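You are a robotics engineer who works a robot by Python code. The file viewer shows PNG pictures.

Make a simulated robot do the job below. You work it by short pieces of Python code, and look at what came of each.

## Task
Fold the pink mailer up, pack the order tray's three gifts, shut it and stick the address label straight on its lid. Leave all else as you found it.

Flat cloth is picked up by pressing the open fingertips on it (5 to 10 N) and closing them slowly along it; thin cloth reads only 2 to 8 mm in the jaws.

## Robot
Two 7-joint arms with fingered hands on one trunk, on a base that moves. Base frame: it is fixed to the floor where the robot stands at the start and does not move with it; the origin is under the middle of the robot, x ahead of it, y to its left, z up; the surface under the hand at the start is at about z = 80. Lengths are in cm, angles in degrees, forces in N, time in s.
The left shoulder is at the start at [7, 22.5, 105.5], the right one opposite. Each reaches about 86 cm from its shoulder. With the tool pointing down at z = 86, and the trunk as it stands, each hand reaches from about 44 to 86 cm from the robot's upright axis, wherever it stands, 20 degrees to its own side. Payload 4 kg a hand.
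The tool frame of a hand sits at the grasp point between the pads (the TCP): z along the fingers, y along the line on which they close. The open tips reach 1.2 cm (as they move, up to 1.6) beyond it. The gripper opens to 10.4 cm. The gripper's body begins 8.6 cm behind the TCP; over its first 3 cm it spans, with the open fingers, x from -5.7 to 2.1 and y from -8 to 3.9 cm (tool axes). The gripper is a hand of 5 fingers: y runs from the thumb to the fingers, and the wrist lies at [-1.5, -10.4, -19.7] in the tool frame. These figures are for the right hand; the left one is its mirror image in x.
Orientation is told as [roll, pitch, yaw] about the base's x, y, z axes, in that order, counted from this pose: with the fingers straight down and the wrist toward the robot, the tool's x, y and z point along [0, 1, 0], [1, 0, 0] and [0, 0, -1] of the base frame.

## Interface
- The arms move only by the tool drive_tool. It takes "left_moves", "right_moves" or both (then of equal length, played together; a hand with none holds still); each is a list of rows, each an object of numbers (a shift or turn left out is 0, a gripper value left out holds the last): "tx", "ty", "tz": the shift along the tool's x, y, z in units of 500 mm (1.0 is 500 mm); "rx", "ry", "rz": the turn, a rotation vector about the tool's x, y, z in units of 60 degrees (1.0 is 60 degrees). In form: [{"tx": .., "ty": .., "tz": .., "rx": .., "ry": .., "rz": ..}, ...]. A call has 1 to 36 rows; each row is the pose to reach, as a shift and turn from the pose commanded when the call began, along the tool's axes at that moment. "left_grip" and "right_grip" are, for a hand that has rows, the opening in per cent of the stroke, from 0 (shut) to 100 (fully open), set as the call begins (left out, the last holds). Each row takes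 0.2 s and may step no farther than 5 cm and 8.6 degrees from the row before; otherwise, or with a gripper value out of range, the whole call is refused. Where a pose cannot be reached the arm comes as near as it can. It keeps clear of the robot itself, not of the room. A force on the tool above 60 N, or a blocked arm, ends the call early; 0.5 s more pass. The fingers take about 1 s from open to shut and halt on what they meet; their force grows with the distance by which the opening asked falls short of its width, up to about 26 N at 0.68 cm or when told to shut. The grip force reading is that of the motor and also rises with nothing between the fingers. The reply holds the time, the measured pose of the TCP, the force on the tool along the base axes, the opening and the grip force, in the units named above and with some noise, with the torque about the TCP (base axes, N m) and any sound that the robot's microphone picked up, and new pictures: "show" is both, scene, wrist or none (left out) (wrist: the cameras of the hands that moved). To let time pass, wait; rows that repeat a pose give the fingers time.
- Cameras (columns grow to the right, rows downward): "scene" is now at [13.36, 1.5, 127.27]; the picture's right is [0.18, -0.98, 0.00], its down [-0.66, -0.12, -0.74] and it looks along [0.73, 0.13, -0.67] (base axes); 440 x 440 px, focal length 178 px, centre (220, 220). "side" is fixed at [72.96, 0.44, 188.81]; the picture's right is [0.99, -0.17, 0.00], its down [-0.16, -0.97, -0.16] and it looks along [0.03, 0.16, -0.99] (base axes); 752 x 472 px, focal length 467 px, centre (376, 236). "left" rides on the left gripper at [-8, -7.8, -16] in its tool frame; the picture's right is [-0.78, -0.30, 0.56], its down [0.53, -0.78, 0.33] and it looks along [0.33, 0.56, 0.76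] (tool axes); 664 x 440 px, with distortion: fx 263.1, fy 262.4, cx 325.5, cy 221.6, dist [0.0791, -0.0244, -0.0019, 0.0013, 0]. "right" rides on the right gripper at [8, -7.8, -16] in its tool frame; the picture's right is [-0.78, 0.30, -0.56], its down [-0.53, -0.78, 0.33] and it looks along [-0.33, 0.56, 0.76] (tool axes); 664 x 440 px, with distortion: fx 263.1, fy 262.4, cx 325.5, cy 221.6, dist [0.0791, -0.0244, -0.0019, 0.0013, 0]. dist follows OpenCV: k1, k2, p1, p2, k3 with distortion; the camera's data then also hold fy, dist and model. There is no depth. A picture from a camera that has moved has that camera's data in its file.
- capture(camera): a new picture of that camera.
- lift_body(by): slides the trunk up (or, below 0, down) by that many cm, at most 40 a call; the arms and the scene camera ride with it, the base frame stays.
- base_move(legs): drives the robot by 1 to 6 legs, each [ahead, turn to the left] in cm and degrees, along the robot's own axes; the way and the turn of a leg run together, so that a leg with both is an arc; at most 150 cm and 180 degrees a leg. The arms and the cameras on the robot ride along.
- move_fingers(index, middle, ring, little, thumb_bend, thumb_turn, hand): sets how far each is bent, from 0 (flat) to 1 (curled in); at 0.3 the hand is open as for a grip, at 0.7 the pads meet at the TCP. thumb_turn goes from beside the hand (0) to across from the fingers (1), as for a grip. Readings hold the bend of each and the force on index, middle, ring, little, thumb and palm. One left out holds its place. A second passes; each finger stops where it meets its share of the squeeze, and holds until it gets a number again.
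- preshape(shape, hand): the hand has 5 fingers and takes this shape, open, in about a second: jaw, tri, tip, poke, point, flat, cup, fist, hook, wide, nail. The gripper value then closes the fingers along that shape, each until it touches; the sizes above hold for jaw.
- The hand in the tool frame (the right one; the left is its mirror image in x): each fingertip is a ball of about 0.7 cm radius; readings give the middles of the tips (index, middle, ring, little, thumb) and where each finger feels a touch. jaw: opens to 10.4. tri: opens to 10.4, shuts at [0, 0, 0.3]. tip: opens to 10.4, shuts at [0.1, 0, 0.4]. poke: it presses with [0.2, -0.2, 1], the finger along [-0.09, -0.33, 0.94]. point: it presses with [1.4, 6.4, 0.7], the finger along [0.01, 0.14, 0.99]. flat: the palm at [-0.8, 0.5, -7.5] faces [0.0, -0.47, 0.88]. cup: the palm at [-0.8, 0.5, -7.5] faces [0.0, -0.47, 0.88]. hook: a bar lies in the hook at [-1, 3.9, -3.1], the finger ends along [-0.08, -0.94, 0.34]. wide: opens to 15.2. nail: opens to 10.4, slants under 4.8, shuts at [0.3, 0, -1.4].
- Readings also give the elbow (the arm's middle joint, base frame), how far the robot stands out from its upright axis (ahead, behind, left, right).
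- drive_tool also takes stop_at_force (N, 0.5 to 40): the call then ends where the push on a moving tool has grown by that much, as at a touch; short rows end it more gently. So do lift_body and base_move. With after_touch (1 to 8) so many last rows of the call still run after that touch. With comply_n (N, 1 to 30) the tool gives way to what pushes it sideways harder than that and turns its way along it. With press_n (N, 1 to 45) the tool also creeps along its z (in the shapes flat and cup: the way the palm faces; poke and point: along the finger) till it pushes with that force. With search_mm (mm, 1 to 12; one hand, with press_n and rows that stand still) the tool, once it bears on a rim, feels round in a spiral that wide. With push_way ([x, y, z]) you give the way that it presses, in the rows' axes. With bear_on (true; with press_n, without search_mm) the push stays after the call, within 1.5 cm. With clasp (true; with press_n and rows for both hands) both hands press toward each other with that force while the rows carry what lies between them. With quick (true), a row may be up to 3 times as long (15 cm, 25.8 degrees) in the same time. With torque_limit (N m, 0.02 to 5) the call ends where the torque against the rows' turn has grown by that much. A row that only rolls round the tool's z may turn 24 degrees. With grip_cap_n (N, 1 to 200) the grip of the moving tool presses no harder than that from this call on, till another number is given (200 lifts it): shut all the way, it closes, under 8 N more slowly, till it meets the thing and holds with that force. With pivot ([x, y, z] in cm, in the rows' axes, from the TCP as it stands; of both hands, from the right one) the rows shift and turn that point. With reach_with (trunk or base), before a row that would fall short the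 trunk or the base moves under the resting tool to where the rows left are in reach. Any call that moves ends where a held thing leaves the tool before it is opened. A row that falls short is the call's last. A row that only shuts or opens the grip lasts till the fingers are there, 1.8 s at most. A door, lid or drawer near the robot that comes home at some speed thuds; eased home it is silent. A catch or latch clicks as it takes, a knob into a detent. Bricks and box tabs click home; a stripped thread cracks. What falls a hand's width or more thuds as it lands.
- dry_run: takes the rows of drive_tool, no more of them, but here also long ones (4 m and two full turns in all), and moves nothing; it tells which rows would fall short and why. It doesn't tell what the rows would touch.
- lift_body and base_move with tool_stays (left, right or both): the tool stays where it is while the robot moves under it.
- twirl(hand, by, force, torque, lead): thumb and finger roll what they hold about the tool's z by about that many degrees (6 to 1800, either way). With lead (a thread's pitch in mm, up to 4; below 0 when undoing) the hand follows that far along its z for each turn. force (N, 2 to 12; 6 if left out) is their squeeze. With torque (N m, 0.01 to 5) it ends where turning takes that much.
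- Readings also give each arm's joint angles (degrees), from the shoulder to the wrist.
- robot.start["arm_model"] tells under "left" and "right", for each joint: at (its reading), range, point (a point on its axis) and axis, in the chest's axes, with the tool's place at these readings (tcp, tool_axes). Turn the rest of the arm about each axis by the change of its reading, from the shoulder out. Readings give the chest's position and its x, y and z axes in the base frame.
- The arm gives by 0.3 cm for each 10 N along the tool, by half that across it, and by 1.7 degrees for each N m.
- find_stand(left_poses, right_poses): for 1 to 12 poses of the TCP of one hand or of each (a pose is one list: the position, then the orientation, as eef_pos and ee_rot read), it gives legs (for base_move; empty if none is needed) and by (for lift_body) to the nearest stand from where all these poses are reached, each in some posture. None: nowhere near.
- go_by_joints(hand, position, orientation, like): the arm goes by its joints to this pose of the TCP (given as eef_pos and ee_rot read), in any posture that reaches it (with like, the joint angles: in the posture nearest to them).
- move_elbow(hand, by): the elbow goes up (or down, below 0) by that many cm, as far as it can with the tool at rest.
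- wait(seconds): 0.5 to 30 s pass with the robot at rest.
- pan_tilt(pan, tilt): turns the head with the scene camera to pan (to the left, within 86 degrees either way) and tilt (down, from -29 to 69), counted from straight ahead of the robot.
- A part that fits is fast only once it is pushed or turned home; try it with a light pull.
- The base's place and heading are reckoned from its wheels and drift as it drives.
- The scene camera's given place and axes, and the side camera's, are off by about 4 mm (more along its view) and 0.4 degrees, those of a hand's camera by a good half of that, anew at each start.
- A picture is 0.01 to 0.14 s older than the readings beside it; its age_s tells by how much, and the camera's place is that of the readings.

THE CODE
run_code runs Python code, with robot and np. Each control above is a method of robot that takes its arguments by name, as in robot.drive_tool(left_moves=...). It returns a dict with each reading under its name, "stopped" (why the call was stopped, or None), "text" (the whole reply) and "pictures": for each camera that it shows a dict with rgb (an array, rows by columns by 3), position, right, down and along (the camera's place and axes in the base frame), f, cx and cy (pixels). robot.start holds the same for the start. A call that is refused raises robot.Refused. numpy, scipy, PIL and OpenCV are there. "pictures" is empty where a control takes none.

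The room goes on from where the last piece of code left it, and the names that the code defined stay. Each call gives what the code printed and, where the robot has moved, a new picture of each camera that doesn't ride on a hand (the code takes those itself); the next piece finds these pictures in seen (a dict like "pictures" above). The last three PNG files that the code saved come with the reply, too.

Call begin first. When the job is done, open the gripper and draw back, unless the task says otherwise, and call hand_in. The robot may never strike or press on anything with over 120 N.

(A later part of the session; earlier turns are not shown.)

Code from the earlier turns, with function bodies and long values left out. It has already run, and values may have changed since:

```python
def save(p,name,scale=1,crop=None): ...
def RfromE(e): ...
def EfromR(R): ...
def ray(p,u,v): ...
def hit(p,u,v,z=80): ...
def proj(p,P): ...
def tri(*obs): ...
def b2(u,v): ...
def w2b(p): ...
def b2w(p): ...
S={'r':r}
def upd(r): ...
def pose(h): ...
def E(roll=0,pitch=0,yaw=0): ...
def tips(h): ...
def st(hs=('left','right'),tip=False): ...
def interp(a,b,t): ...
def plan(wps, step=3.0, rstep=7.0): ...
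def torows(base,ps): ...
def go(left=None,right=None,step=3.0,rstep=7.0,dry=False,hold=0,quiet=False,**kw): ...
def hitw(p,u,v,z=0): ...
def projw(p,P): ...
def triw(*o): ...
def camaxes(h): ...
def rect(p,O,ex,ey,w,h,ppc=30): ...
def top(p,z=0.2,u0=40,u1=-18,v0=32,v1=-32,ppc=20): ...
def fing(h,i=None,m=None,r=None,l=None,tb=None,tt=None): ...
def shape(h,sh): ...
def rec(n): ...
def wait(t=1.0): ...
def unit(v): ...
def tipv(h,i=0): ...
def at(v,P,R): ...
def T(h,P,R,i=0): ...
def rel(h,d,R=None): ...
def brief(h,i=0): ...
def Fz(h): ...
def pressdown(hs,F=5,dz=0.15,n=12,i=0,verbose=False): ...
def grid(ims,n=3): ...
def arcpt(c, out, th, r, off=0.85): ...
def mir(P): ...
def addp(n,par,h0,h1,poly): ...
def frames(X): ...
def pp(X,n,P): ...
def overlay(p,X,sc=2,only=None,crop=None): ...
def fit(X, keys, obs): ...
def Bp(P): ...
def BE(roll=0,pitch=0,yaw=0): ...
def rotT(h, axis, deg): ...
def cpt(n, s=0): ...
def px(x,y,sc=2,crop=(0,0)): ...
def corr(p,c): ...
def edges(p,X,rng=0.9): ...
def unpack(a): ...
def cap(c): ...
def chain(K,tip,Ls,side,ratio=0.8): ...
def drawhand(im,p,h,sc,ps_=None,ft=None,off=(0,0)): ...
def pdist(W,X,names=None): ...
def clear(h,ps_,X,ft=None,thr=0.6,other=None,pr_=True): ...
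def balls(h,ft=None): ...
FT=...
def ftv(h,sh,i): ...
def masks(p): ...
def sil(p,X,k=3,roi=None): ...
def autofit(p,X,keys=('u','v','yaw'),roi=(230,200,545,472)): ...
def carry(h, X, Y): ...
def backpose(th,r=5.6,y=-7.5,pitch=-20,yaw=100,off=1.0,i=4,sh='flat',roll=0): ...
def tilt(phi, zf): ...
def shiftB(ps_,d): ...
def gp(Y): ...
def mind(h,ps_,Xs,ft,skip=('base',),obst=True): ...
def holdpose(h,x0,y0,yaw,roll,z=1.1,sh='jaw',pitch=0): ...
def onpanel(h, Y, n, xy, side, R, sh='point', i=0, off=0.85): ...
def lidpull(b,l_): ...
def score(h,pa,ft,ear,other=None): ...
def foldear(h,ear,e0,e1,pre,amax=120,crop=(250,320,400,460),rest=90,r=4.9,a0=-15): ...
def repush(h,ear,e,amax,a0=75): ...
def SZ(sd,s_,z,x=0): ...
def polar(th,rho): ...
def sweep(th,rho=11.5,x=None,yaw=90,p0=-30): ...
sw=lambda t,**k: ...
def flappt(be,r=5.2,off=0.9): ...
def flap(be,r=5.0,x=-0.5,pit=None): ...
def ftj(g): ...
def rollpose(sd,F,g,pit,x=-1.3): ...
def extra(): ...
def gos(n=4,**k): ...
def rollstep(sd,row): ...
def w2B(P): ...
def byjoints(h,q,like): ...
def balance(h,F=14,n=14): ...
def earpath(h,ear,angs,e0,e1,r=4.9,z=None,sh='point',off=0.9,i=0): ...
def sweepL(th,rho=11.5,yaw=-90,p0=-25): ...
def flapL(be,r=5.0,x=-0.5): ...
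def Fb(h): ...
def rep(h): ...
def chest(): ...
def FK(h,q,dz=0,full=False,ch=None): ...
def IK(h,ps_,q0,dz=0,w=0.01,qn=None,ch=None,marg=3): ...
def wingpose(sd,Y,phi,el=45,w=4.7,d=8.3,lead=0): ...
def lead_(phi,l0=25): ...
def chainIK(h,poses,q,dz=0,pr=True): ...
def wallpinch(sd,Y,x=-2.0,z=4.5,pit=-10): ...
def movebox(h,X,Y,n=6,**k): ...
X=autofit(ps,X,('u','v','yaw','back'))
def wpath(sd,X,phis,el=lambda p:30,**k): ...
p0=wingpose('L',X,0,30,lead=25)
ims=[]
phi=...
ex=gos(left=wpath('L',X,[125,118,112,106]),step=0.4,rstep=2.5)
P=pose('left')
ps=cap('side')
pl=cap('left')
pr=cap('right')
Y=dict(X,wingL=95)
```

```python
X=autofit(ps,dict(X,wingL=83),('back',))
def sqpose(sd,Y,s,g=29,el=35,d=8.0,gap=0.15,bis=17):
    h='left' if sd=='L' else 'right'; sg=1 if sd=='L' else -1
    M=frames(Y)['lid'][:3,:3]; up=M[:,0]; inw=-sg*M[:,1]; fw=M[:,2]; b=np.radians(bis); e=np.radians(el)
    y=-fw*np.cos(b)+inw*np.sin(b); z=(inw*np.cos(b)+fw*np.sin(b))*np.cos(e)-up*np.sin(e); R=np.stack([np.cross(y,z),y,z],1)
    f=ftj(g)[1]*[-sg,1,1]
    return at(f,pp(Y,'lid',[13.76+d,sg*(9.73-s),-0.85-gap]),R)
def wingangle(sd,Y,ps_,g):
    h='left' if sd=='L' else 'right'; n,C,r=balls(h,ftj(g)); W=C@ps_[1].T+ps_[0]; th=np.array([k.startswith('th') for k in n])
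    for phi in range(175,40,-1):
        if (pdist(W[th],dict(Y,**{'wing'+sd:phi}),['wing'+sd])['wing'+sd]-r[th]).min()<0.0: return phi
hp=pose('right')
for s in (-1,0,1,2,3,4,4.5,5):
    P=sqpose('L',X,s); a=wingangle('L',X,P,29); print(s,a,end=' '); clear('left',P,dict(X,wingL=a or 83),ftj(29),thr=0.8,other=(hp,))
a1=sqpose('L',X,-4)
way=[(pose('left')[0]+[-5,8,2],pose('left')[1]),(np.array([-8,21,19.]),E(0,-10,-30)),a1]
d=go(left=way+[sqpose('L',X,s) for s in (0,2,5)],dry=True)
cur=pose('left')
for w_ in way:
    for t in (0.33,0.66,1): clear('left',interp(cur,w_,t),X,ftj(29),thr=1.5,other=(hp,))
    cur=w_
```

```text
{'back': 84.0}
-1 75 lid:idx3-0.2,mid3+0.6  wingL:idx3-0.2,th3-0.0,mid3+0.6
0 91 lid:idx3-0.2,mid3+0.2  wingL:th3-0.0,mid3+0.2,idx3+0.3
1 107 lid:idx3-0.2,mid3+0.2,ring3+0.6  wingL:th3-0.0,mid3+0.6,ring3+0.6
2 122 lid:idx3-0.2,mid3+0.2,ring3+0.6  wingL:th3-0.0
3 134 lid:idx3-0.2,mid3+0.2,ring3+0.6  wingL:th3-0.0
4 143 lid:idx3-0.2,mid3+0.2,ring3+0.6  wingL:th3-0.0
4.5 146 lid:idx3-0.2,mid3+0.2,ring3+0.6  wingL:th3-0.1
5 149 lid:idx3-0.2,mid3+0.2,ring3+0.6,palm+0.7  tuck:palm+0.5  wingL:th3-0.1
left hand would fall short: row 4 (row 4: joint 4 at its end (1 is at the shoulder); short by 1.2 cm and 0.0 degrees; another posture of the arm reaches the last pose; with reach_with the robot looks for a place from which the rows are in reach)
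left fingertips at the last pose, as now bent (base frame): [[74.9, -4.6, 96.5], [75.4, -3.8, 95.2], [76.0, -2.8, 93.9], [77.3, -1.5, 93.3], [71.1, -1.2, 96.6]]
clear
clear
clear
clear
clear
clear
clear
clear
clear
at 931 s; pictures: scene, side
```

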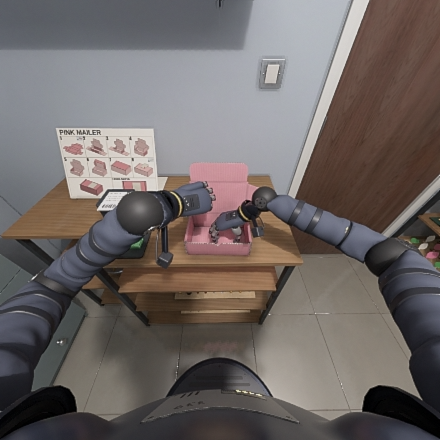

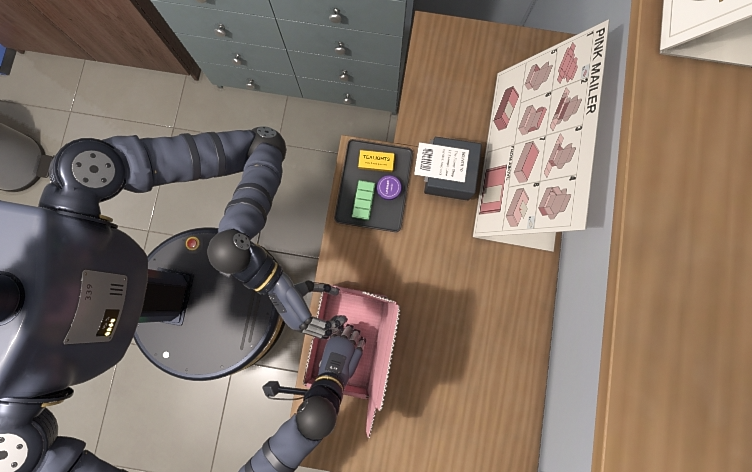

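```python
SQ=dict(g=34,gap=0.5)
for s in (0,1,2,3,4,4.5,5):
    P=sqpose('L',X,s,**SQ); a=wingangle('L',X,P,34); print(s,a,end=' '); clear('left',P,dict(X,wingL=a or 83),ftj(34),thr=0.5,other=(hp,))
a1=sqpose('L',X,-4,**SQ)
way=[(pose('left')[0]+[0,7,3],pose('left')[1]),(np.array([-2,20,20.]),E(0,-5,-40)),a1]
cur=pose('left')
for w_ in way:
    for t in (0.33,0.66,1): s_=clear('left',interp(cur,w_,t),X,ftj(34),thr=1.0,other=(hp,),pr_=False); print(s_,end='|')
    cur=w_
d=go(left=way+[sqpose('L',X,s,**SQ) for s in (0,2,5)],dry=True)
if 'every row' in d['text']:
    print(gos(left=way,left_grip=34,step=2,rstep=6,hold=2)); st('left')
    ims=[]
    for s in (-0.5,1,2.5,3.5,4.3):
        ex=gos(left=sqpose('L',X,s,**SQ),step=0.4,hold=1); print(s,ex,end=' '); rep('left')
        if s in(2.5,4.3): ims.append(overlay(cap('side'),dict(X,wingL=wingangle('L',X,pose('left'),34)),4,only=['lid','wingL','base','tuck','back'],crop=(295,250,420,440)))
    save(np.hstack(ims),'o'); Y=dict(X,wingL=143)
    pl=cap('left'); save(overlay(pl,Y,1.5),'l'); pr=cap('right'); save(overlay(pr,Y,1.5),'r')
```

```text
0 88 lid:idx3+0.2  wingL:th3-0.0
1 104 lid:idx3+0.2  wingL:th3-0.0
2 119 lid:idx3+0.2  wingL:th3-0.0
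3 131 lid:idx3+0.2  wingL:th3-0.0
4 140 lid:idx3+0.2  wingL:th3-0.0
4.5 144 lid:idx3+0.2  wingL:th3-0.0
5 147 lid:idx3+0.2  wingL:th3-0.0
|||||||||every row is in reach
left fingertips at the last pose, as now bent (base frame): [[75.0, -4.6, 96.4], [75.5, -3.7, 95.2], [76.1, -2.7, 93.9], [77.4, -1.4, 93.3], [71.2, -1.1, 96.5]]
[]
  > left joints allow a turn about the tool's z of: [70.0, -110.0]
left p [ 2.61 13.78 16.59] e [-56.7   5.9 -18.7] F [ 0.8  0.1 -0.5] w 3.62 gf 0.1 ff [0.0, 0.0, 0.1, 0.0, 0.1, 0.0] q [48, 20, -6, 76, 74, -90, 22] elb [-27.  33.  12.]
-0.5 [] w 3.62 ff [0.0, 0.1, 0.0, 0.1, 0.0, 0.0] Fb [ 0.3  0.  -0.6] tcpB [ 7.18 10.74 16.35] tipsB [[9.45, 9.4, 16.38], [9.58, 10.33, 15.05], [4.66, 11.29, 16.38]]
1 [] w 3.63 ff [0.1, 0.1, 0.0, 0.0, 1.0, 0.0] Fb [-0.2  1.4  0.5] tcpB [ 7.35  9.21 16.37] tipsB [[9.64, 7.89, 16.41], [9.76, 8.82, 15.08], [4.83, 9.73, 16.39]]
2.5 [] w 3.57 ff [0.0, 0.0, 0.1, 0.0, 2.1, 0.0] Fb [-0.4  3.5  0. ] tcpB [ 7.3   7.68 16.3 ] tipsB [[9.57, 6.35, 16.35], [9.7, 7.27, 15.02], [4.74, 8.24, 16.31]]
3.5 [] w 3.63 ff [0.0, 0.1, 0.0, 0.1, 2.2, 0.0] Fb [-0.2  2.3  0.2] tcpB [ 7.19  6.68 16.5 ] tipsB [[9.46, 5.34, 16.55], [9.6, 6.27, 15.22], [4.57, 7.2, 16.53]]
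4.3 [] w 3.64 ff [0.1, 0.0, 0.0, 0.0, 2.1, 0.0] Fb [-0.5  2.4 -0.4] tcpB [ 7.46  5.81 16.25] tipsB [[9.74, 4.49, 16.28], [9.86, 5.43, 14.95], [4.94, 6.25, 16.44]]
at 943 s; pictures: scene, side, o.png, l.png, r.png
```

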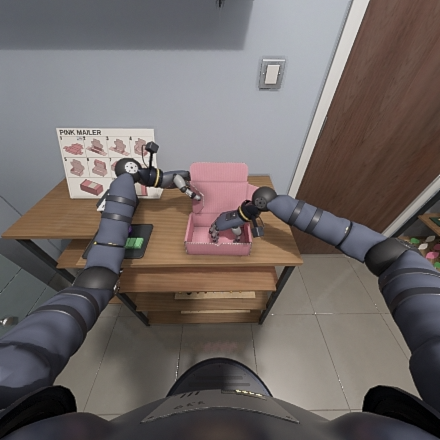

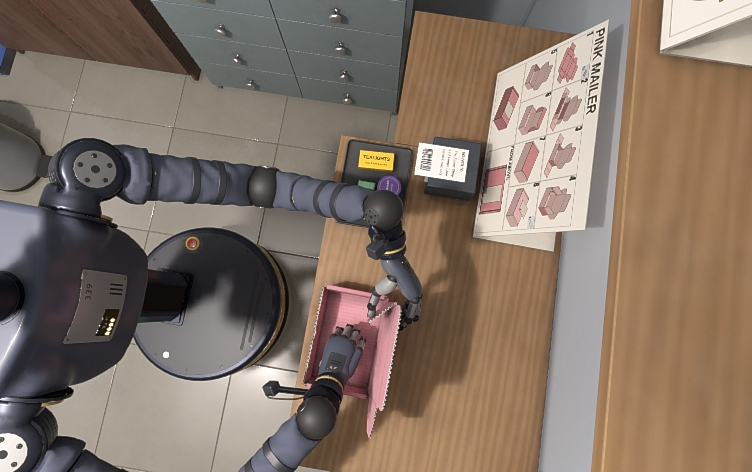

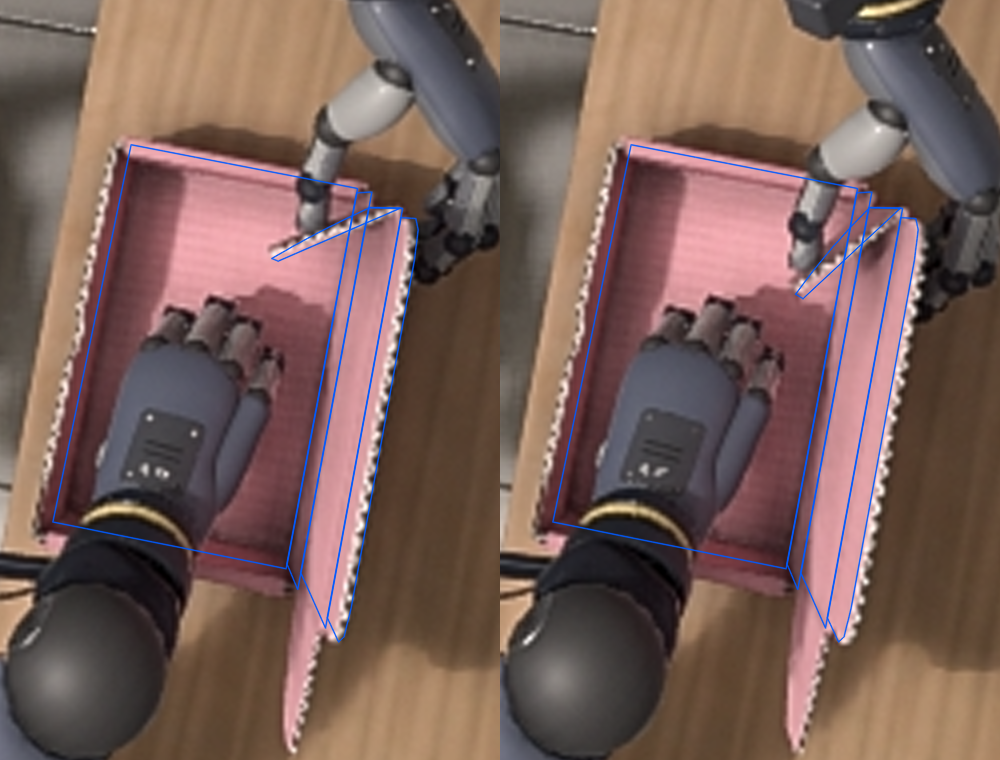

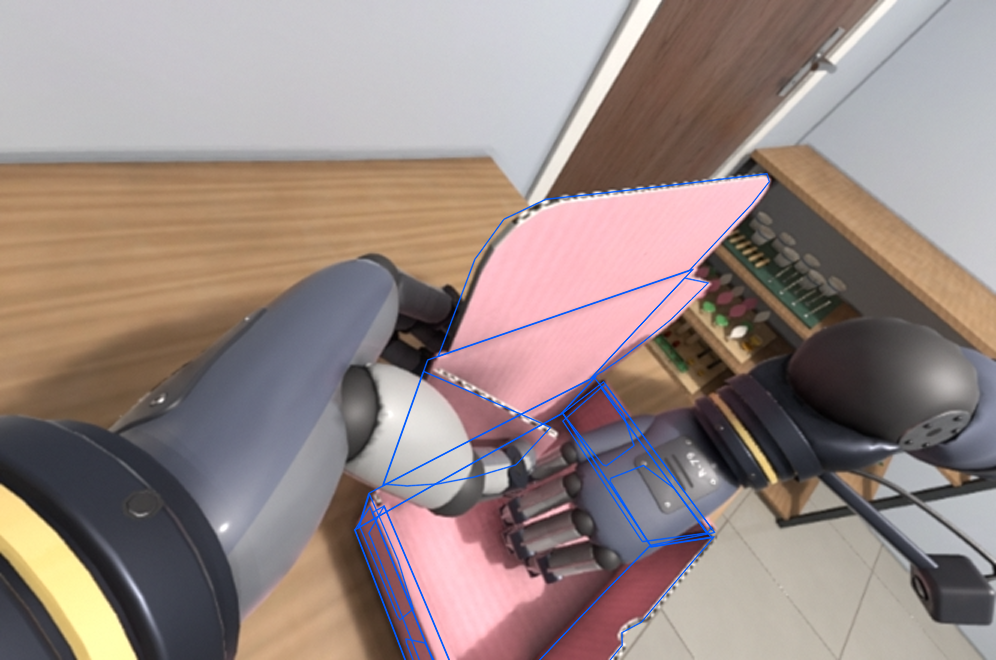

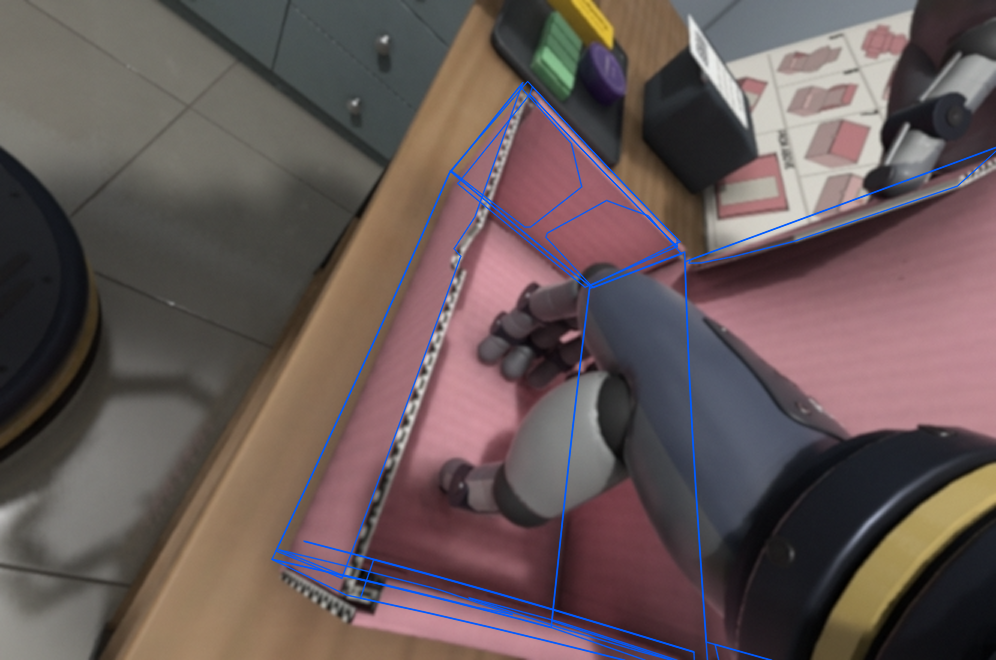

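```python
print(gos(left=sqpose('L',X,-4,**SQ),step=0.7,hold=3))
ps=cap('side'); pl=cap('left'); Y=dict(X,wingL=95)
save(overlay(ps,Y,5,only=['lid','wingL','base','tuck','back'],crop=(295,250,420,440)),'o'); save(overlay(pl,Y,2.5,only=['lid','wingL','tuck'],crop=(200,80,560,440)),'l')
```

```text
[]
at 947 s; pictures: scene, side, o.png, l.png
```

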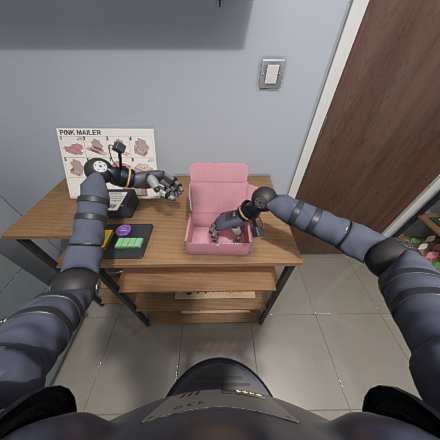

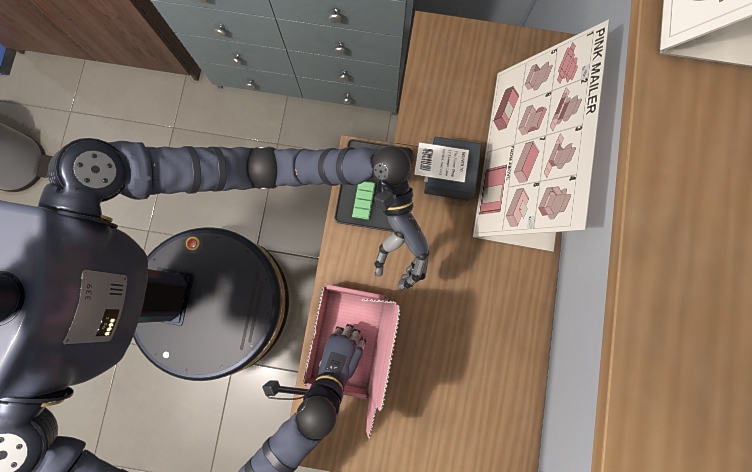

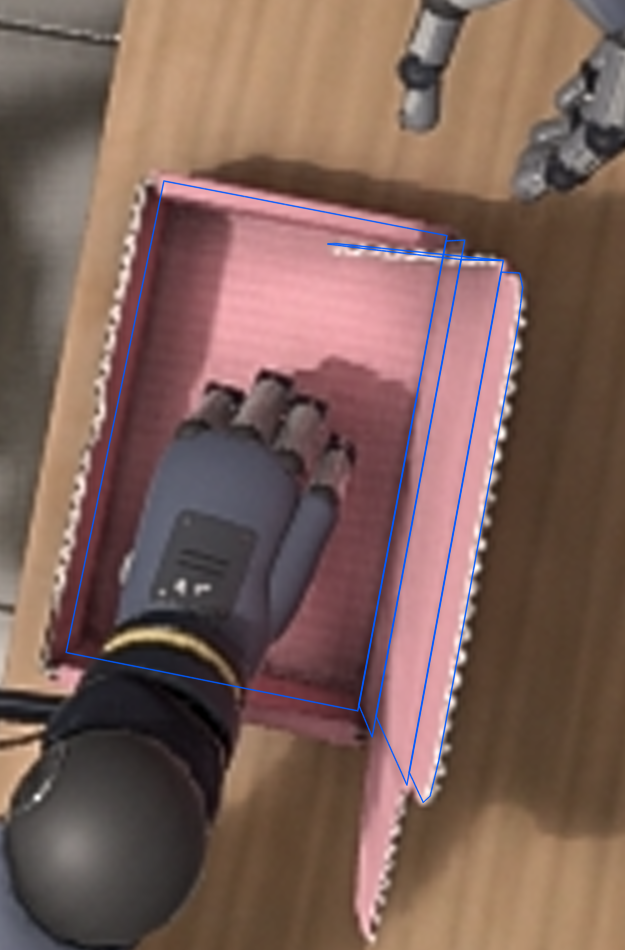

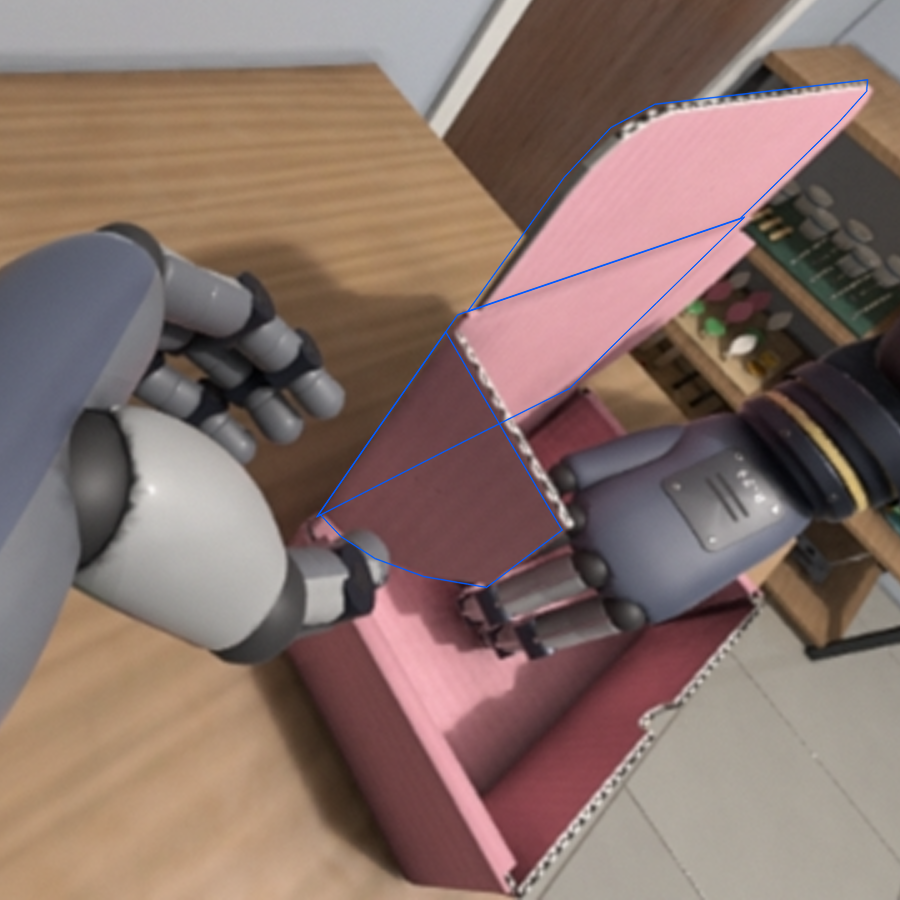

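```python
X['wingL']=96
P=pose('right'); print(gos(right=[(P[0]+[0,0,9],P[1]),(P[0]+[-4,-16,16],E(0,-5,60))],step=1.5))
for (x0,y0,yw) in ((-1.0,2.0,-45),(-1.5,2.5,-55),(-1.8,2.5,-65),(-1.5,1.5,-60)):
    hp=holdpose('left',x0,y0,yw,3,pitch=-0.5,sh='jaw50'); print(x0,y0,yw); clear('left',hp,X,FT['jaw50'],thr=1.5)
    for dz in (4,9): clear('left',(hp[0]+[0,0,dz],hp[1]),X,FT['jaw50'],thr=1.5)
    for phi in (110,125):
        print('  ',phi,end=' '); clear('right',wingpose('R',X,phi,30),dict(X,wingR=phi),ftj(3),thr=2.0,other=(hp,FT['jaw50']))
print(w2B(T('left',hp[0],hp[1],0)[0]) if 0 else [w2B(hp[0]+hp[1]@ftv('left','jaw50',i)) for i in (0,1,4)])
```

```text
[]
-1.0 2.0 -45
base:idx3+0.0,th3+0.1,mid3+0.1,ring3+0.6  front:th1+1.0,th2+1.3  back:lit3+1.0,lit2+1.0,lit1+1.3,ring2+1.3  lid:lit2+1.4,lit1+1.4  table:idx3+0.3,th3+0.4,mid3+0.5,ring3+1.0
lid:lit3+1.4,lit2+1.4
clear
   110 wingR:idx3+0.0,mid3+0.0,th3+0.1,ring3+0.1
   125 lid:ring3+0.9,ring2+0.9,lit2+1.4,lit3+1.4  tuck:lit3+1.4,lit2+1.4,ring2+1.5,ring3+1.6  wingR:idx3+0.0,mid3+0.0,th3+0.1,ring3+0.1  OTHER:cam+0.1,stalk+1.5
-1.5 2.5 -55
base:idx3+0.0,th3+0.1,mid3+0.1,ring3+0.6  front:th1+1.0,th2+1.3  table:idx3+0.3,th3+0.4,mid3+0.5,ring3+1.0
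clear
clear
   110 wingR:idx3+0.0,mid3+0.0,th3+0.1,ring3+0.1
   125 lid:ring3+0.9,ring2+0.9,lit2+1.4,lit3+1.4  tuck:lit3+1.4,lit2+1.4,ring2+1.5,ring3+1.6  wingR:idx3+0.0,mid3+0.0,th3+0.1,ring3+0.1
-1.8 2.5 -65
base:idx3+0.0,th3+0.1,mid3+0.1,ring3+0.6  front:th1+1.3  wingL:palm+1.3  table:idx3+0.3,th3+0.4,mid3+0.5,ring3+1.0
clear
clear
   110 wingR:idx3+0.0,mid3+0.0,th3+0.1,ring3+0.1
   125 lid:ring3+0.9,ring2+0.9,lit2+1.4,lit3+1.4  tuck:lit3+1.4,lit2+1.4,ring2+1.5,ring3+1.6  wingR:idx3+0.0,mid3+0.0,th3+0.1,ring3+0.1
-1.5 1.5 -60
base:idx3+0.0,th3+0.1,mid3+0.1,ring3+0.6  front:th1+1.3  table:idx3+0.3,th3+0.4,mid3+0.5,ring3+1.0
clear
clear
   110 wingR:idx3+0.0,mid3+0.0,th3+0.1,ring3+0.1
   125 lid:ring3+0.9,ring2+0.9,lit2+1.4,lit3+1.4  tuck:lit3+1.4,lit2+1.4,ring2+1.5,ring3+1.6  wingR:idx3+0.0,mid3+0.0,th3+0.1,ring3+0.1
[array([-0.11, -1.53,  1.05]), array([ 1.4 , -0.75,  1.17]), array([-2.89,  4.53,  1.15])]
at 951 s; pictures: scene, side
```

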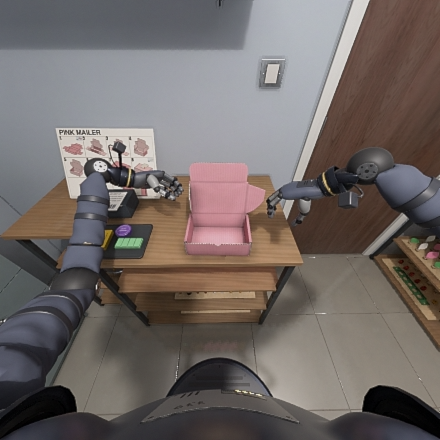

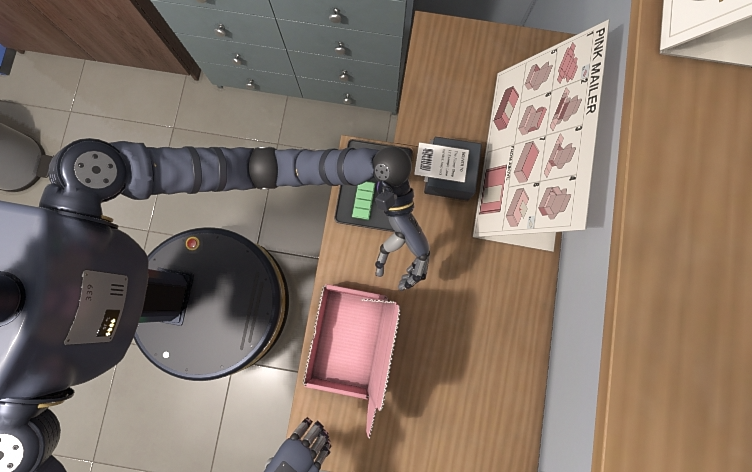

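```python
ps=cap('side'); X=autofit(ps,X,('u','v','yaw','back'))
def checkpath(h,way,X,ft,thr=1.0,other=None,n=5):
    cur=pose(h); bad=[]
    for k,w_ in enumerate(way):
        for t in np.linspace(0,1,n+1)[1:]:
            s_=clear(h,interp(cur,w_,t),X,ft,thr=thr,other=other,pr_=False)
            if s_: bad.append(f'{k}/{t:.1f} {s_}')
        cur=w_
    print('path',h,'clear' if not bad else '\n   '+'\n   '.join(bad)); return bad
def reach(**k):
    d=go(dry=True,**k); return 'every row' in d['text'] and 'fall short' not in d['text']
hp=holdpose('left',-1.5,1.5,-60,3,pitch=-0.5,sh='jaw50')
wayL=[(np.array([-4,21,16.]),E(-20,-5,-45)),(np.array([-11,10,12.]),E(0,-8,-55)),(hp[0]+[0,0,9],hp[1])]
b=checkpath('left',wayL,X,FT['jaw50'],other=(pose('right'),))
p0=wingpose('R',X,0,30,lead=25); a0=(p0[0]-p0[1][:,2]*6,p0[1])
midR=[(np.array([-6,-22,21.]),wingpose('R',X,80,30)[1]),(np.array([-3,-22,21.]),wingpose('R',X,55,30)[1]),a0]
b+=checkpath('right',midR,X,ftj(40))
if not b and reach(left=wayL+[hp]) and reach(right=midR+[p0]+wpath('R',X,range(10,116,5))):
    print(gos(left=wayL,left_grip=50,step=2,rstep=6))
    gos(left=(hp[0]+[0,0,0.7],hp[1]),step=1.0,hold=2)
    pressdown('left',6,dz=0.2); balance('left',19)
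    print(gos(right=midR,right_grip=40,step=2,rstep=6,hold=1)); st()
    ps=cap('side'); save(overlay(ps,X,3,crop=(230,200,480,472)),'o')
    pr=cap('right'); save(overlay(pr,X,1.5),'r')
```

```text
{'u': -5.13, 'v': -0.15, 'yaw': -1.78, 'back': 83.99}
path left 
   1/0.8 wingL:ring2+1.0,ring1+1.0
path right clear
at 951 s; pictures: none, as the robot has not moved
```

```python
wayL=[(np.array([-6,21,16.]),E(-20,-5,-45)),(np.array([-13,10,12.]),E(0,-8,-55)),(hp[0]+[0,0,9],hp[1])]
b=checkpath('left',wayL,X,FT['jaw50'],other=(pose('right'),))
if not b and reach(left=wayL+[hp]) and reach(right=midR+[p0]+wpath('R',X,range(10,116,5))):
    print(gos(left=wayL,left_grip=50,step=2,rstep=6))
    gos(left=(hp[0]+[0,0,0.7],hp[1]),step=1.0,hold=2)
    pressdown('left',6,dz=0.2); balance('left',19)
    print(gos(right=midR,right_grip=40,step=2,rstep=6,hold=1)); st()
    ps=cap('side'); save(overlay(ps,X,3,crop=(230,200,480,472)),'o')
    pr=cap('right'); save(overlay(pr,X,1.5),'r')
```

```text
path left clear
every row is in reach
left fingertips at the last pose, as now bent (base frame): [[63.8, -5.5, 81.2], [65.4, -5.2, 81.4], [67.1, -4.9, 81.8], [68.5, -5.0, 83.1], [63.6, -0.4, 81.3]]
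every row is in reach
right fingertips at the last pose, as now bent (base frame): [[68.1, -10.9, 95.1], [68.9, -11.6, 96.5], [69.4, -11.9, 98.0], [69.5, -11.7, 100.0], [63.6, -15.8, 96.0]]
[]
left tcp [-6.21  1.48  1.53] tip [-5.05 -1.9   1.15] bend [0.48, 0.5, 0.5, 0.5, 0.51, 1.0] ff [1.4, 0.0, 0.0, 0.0, 6.4, 0.1] F [ 1.1 -0.1  8.5] 
left tcp [-6.27  1.2   1.43] tip [-5.21 -1.95  1.16] bend [0.51, 0.51, 0.5, 0.5, 0.5, 1.0] ff [8.0, 0.0, 0.0, 0.0, 8.5, 0.1] F [ 1.  -1.2 16.9] 
[]
  > right joints allow a turn about the tool's z of: [140.0, -40.0]
left p [-6.28  1.21  1.43] e [  3.4  -0.7 -61.9] F [ 1.   0.  16.7] w 4.99 gf 0.2 ff [7.1, 0.0, 0.1, 0.0, 9.2, 0.1] q [39, 17, -38, 100, 47, -81, -14] elb [-31.  31.   8.]
right p [  0.72 -19.73  18.77] e [-57.4  -5.1 153. ] F [-0.2 -0.5 -0.1] w 4.1 gf 0.1 ff [0.1, 0.1, 0.0, 0.0, 0.0, 0.0] q [71, 37, -50, 54, 130, -103, -146] elb [-27. -41.  24.]
at 971 s; pictures: scene, side, o.png, r.png
```

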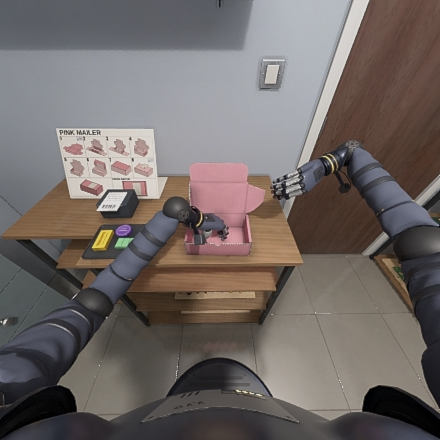

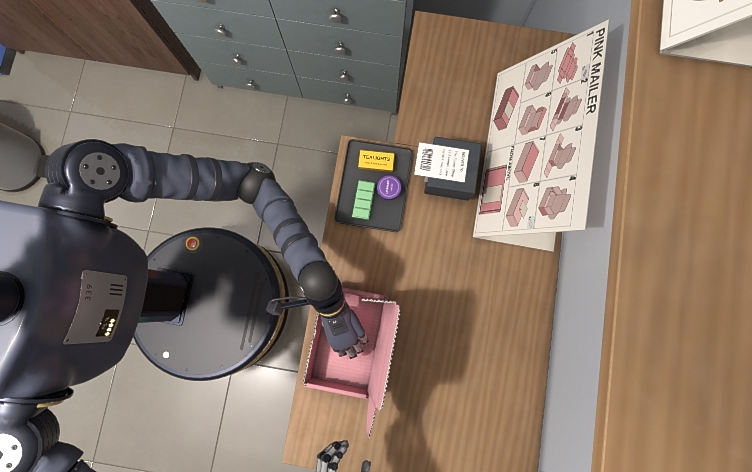

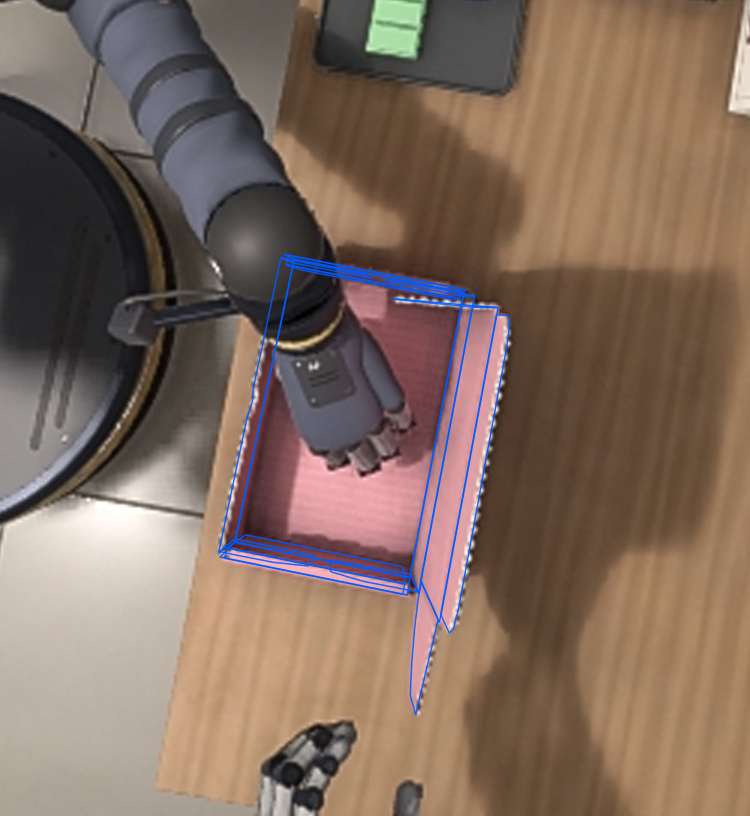

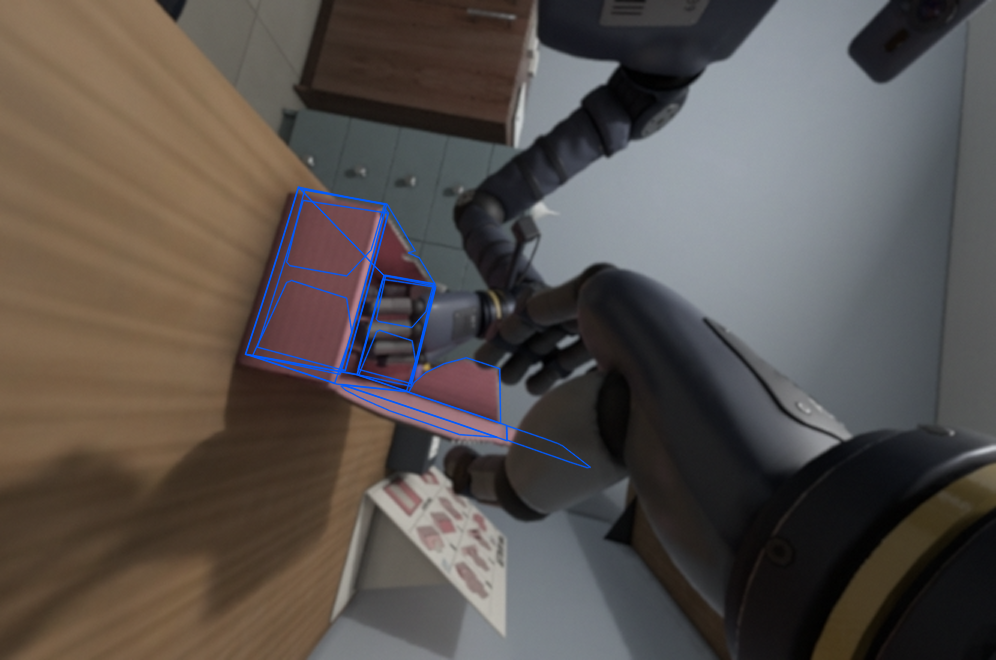

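```python
print(gos(right=p0,step=0.8,hold=1))
print(gos(right=(None,None),right_grip=0,grip_cap_n=18,hold=7)); rep('right')
ims=[]
for phi in (15,30,45,60,75,90,105,120):
    ex=gos(right=wpath('R',X,[phi-10,phi-5,phi]),step=0.4,rstep=2.5); print(phi,ex,end=' '); rep('right')
    if phi in(60,120): ims.append(overlay(cap('side'),dict(X,wingR=phi),4,only=['lid','wingR','base','tuck','back'],crop=(295,270,420,460)))
    if S['r'].get('stopped') or np.linalg.norm(Fb('right'))>9: break
else:
    print(gos(right=wpath('R',X,[112,104,96,90]),step=0.4,rstep=2.5))
    print(gos(right=(None,None),right_grip=34,hold=6))
    P=pose('right'); print(gos(right=(P[0]-P[1][:,2]*7,P[1]),step=1.0,hold=1))
    ims.append(overlay(cap('side'),dict(X,wingR=75),4,only=['lid','wingR','base','tuck','back'],crop=(295,270,420,460)))
rep('left'); save(np.hstack(ims),'o')
```

```text
[]
[]
w 0.29 ff [8.1, 5.4, 1.6, 0.1, 13.9, 0.0] Fb [-1.4  0.8  0.2] tcpB [  8.26 -14.56  15.59] tipsB [[7.99, -14.44, 15.08], [8.2, -13.5, 16.37], [9.22, -14.79, 15.39]]
15 [] w 0.25 ff [6.2, 4.8, 2.5, 0.0, 13.3, 0.0] Fb [ 0.7  2.9 -0.9] tcpB [  7.05 -14.31  15.71] tipsB [[6.81, -14.15, 15.2], [7.19, -13.35, 16.4], [7.99, -14.65, 15.57]]
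30 [] w 0.32 ff [5.1, 5.6, 3.1, 0.0, 13.5, 0.1] Fb [ 0.5  2.4 -2.3] tcpB [  5.97 -14.24  15.83] tipsB [[5.7, -14.04, 15.17], [6.27, -13.31, 16.5], [6.83, -14.75, 15.69]]
45 [] w 0.21 ff [6.4, 4.3, 0.7, 0.0, 12.8, 0.0] Fb [-1.  -1.3 -3.6] tcpB [  4.7  -13.25  16.03] tipsB [[4.47, -13.01, 15.36], [5.12, -12.53, 16.78], [5.46, -14.01, 15.84]]
60 [] w 0.21 ff [6.7, 4.9, 0.4, 0.0, 13.8, 0.0] Fb [-0.1 -2.7 -0.8] tcpB [  4.12 -12.29  16.13] tipsB [[3.93, -12.04, 15.46], [4.69, -11.66, 16.99], [4.75, -13.17, 15.96]]
75 [] w 0.18 ff [7.0, 4.3, 0.5, 0.1, 13.9, 0.0] Fb [-0.7 -3.5  2.5] tcpB [  3.51 -10.95  16.02] tipsB [[3.28, -10.66, 15.39], [4.2, -10.43, 16.87], [3.95, -11.94, 15.87]]
90 [] w 0.18 ff [7.0, 4.4, 0.8, 0.1, 13.6, 0.0] Fb [-1.8 -1.4  0.1] tcpB [ 3.46 -9.72 16.17] tipsB [[3.3, -9.4, 15.54], [4.26, -9.38, 17.0], [3.62, -10.8, 16.05]]
105 [] w 0.16 ff [6.5, 4.7, 1.2, 0.1, 13.6, 0.1] Fb [-1.1  0.2  1.7] tcpB [ 3.75 -8.44 16.21] tipsB [[3.68, -8.1, 15.57], [4.61, -8.29, 17.04], [3.63, -9.53, 16.11]]
120 [] w 0.3 ff [7.1, 3.9, 1.1, 0.0, 13.5, 0.0] Fb [ 0.1 -1.2  1.3] tcpB [ 3.94 -7.16 15.9 ] tipsB [[3.96, -6.84, 15.25], [4.79, -7.29, 16.62], [3.66, -8.05, 15.89]]
[]
[]
[]
w 5.0 ff [7.3, 0.1, 0.0, 0.0, 8.9, 0.0] Fb [ 0.2 -0.6 16.5] tcpB [-1.28  1.31  1.4 ] tipsB [[-0.17, -1.78, 0.98], [1.26, -0.9, 1.23], [-2.71, 3.96, 1.14]]
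at 998 s; pictures: scene, side, o.png
```

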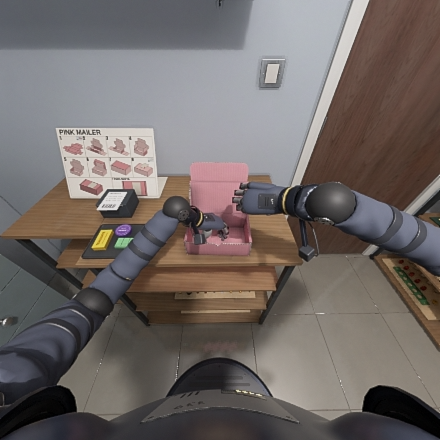

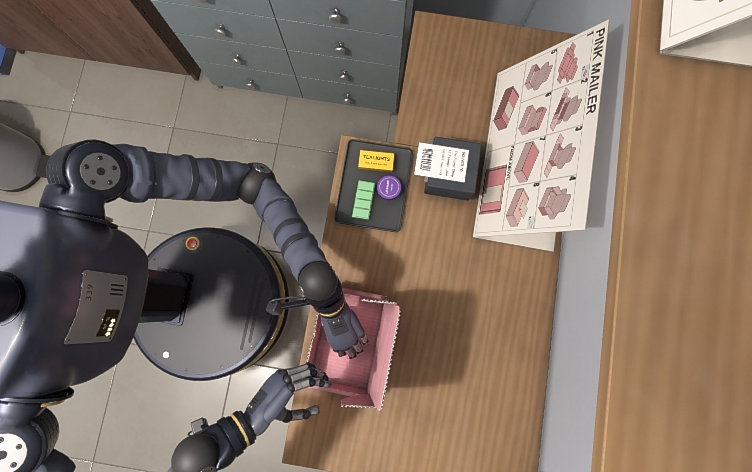

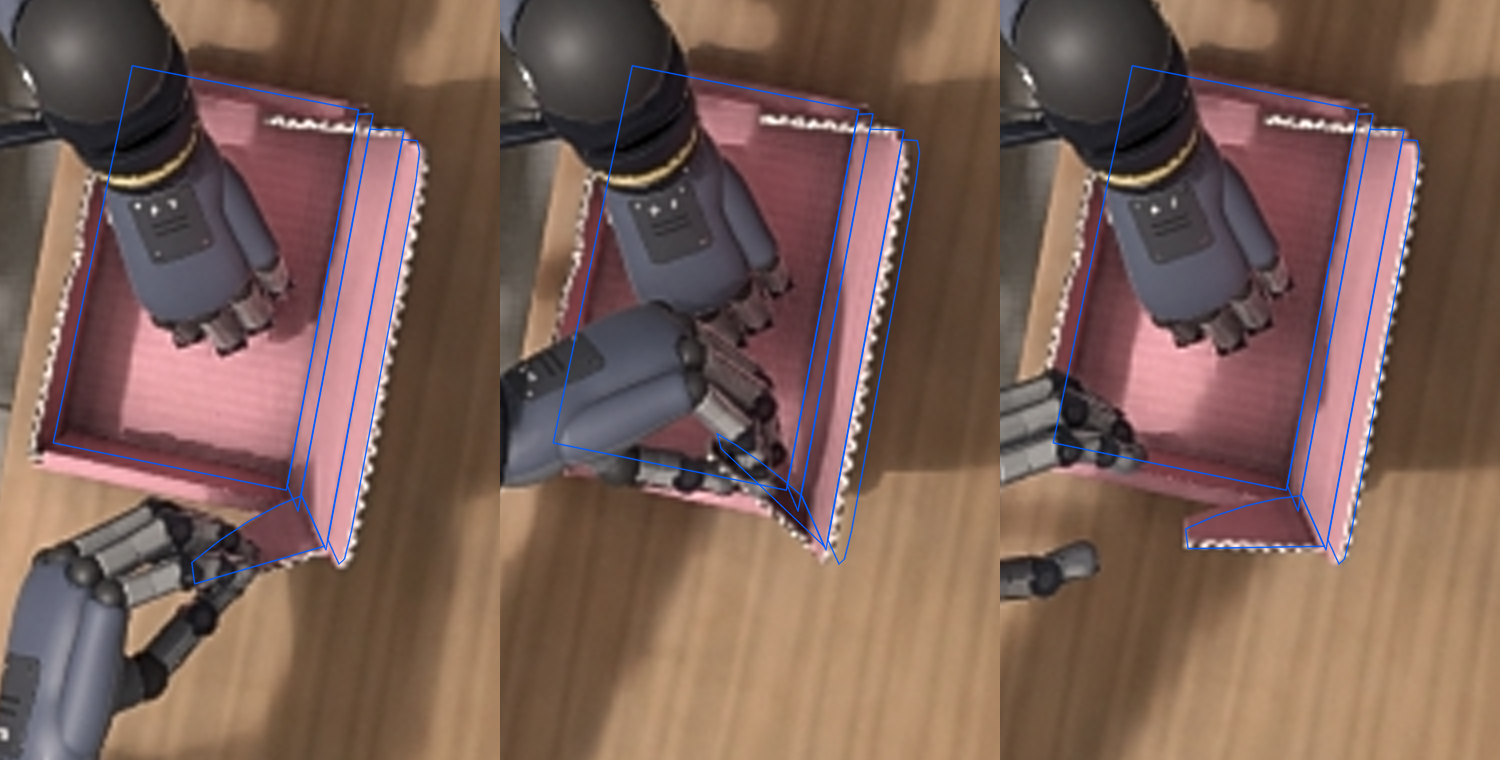

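```python
X['wingR']=76
a1=sqpose('R',X,-4,**SQ)
way=[(pose('right')[0]+[0,-6,3],pose('right')[1]),(np.array([-3,-21,20.]),E(0,-5,40)),a1]
b=checkpath('right',way,X,ftj(34),other=(pose('left'),))
clear('right',sqpose('R',X,4.3,**SQ),dict(X,wingR=140),ftj(34),thr=1.0,other=(pose('left'),))
if not b and reach(right=way+[sqpose('R',X,s,**SQ) for s in (0,2,5)]):
    print(gos(right=way,step=2,rstep=6,hold=2)); st('right')
    ims=[]
    for s in (-0.5,1,2.5,3.5,4.3):
        ex=gos(right=sqpose('R',X,s,**SQ),step=0.4,hold=1); print(s,ex,end=' '); rep('right')
    ims.append(overlay(cap('side'),dict(X,wingR=140),4,only=['lid','wingR','base','tuck','back'],crop=(295,270,420,460)))
    print(gos(right=sqpose('R',X,-4,**SQ),step=0.7,hold=3))
    ims.append(overlay(cap('side'),dict(X,wingR=96),4,only=['lid','wingR','base','tuck','back'],crop=(295,270,420,460)))
    save(np.hstack(ims),'o'); pr=cap('right'); save(overlay(pr,dict(X,wingR=96),1.5,only=['lid','wingR','wingL','tuck']),'r')
```

```text
path right clear
lid:idx3+0.2,mid3+0.5,ring3+0.9  wingR:th3-0.2,th2+0.9
every row is in reach
right fingertips at the last pose, as now bent (base frame): [[72.4, -11.7, 96.4], [72.1, -12.6, 95.0], [72.0, -13.9, 93.8], [72.1, -15.7, 93.2], [67.3, -11.8, 96.5]]
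[]
  > right joints allow a turn about the tool's z of: [110.0, -80.0]
right p [  1.74 -14.48  16.21] e [56.7  5.7 15.5] F [-0.2  0.5  0.7] w 3.59 gf 0.0 ff [0.0, 0.0, 0.0, 0.0, 0.0, 0.0] q [59, 44, -48, 80, 106, -60, 25] elb [-31. -44.  20.]
-0.5 [] w 3.58 ff [0.1, 0.0, 0.1, 0.0, 0.5, 0.0] Fb [-0.7 -0.4 -0.3] tcpB [  7.28 -10.78  16.61] tipsB [[9.53, -9.38, 16.56], [9.51, -10.39, 15.23], [4.69, -11.26, 16.8]]
1 [] w 3.58 ff [0.1, 0.0, 0.0, 0.0, 1.5, 0.1] Fb [ 0.1 -1.4 -0.4] tcpB [ 7.52 -9.27 16.49] tipsB [[9.77, -7.86, 16.44], [9.76, -8.87, 15.11], [4.94, -9.75, 16.68]]
2.5 [] w 3.47 ff [0.1, 0.1, 0.0, 0.0, 2.3, 0.0] Fb [ 0.4 -3.   0.1] tcpB [ 7.1  -7.74 16.26] tipsB [[9.35, -6.33, 16.24], [9.35, -7.34, 14.91], [4.52, -8.23, 16.42]]
3.5 [] w 3.58 ff [0.1, 0.0, 0.0, 0.1, 2.1, 0.0] Fb [ 0.5 -3.6 -0.1] tcpB [ 7.38 -6.78 16.59] tipsB [[9.62, -5.38, 16.55], [9.61, -6.38, 15.22], [4.79, -7.27, 16.77]]
4.3 [] w 3.59 ff [0.3, 0.1, 0.0, 0.0, 2.9, 0.0] Fb [-1.5 -4.7  0.8] tcpB [ 7.19 -5.87 16.18] tipsB [[9.44, -4.46, 16.15], [9.43, -5.46, 14.81], [4.61, -6.36, 16.36]]
[]
at 1015 s; pictures: scene, side, o.png, r.png
```

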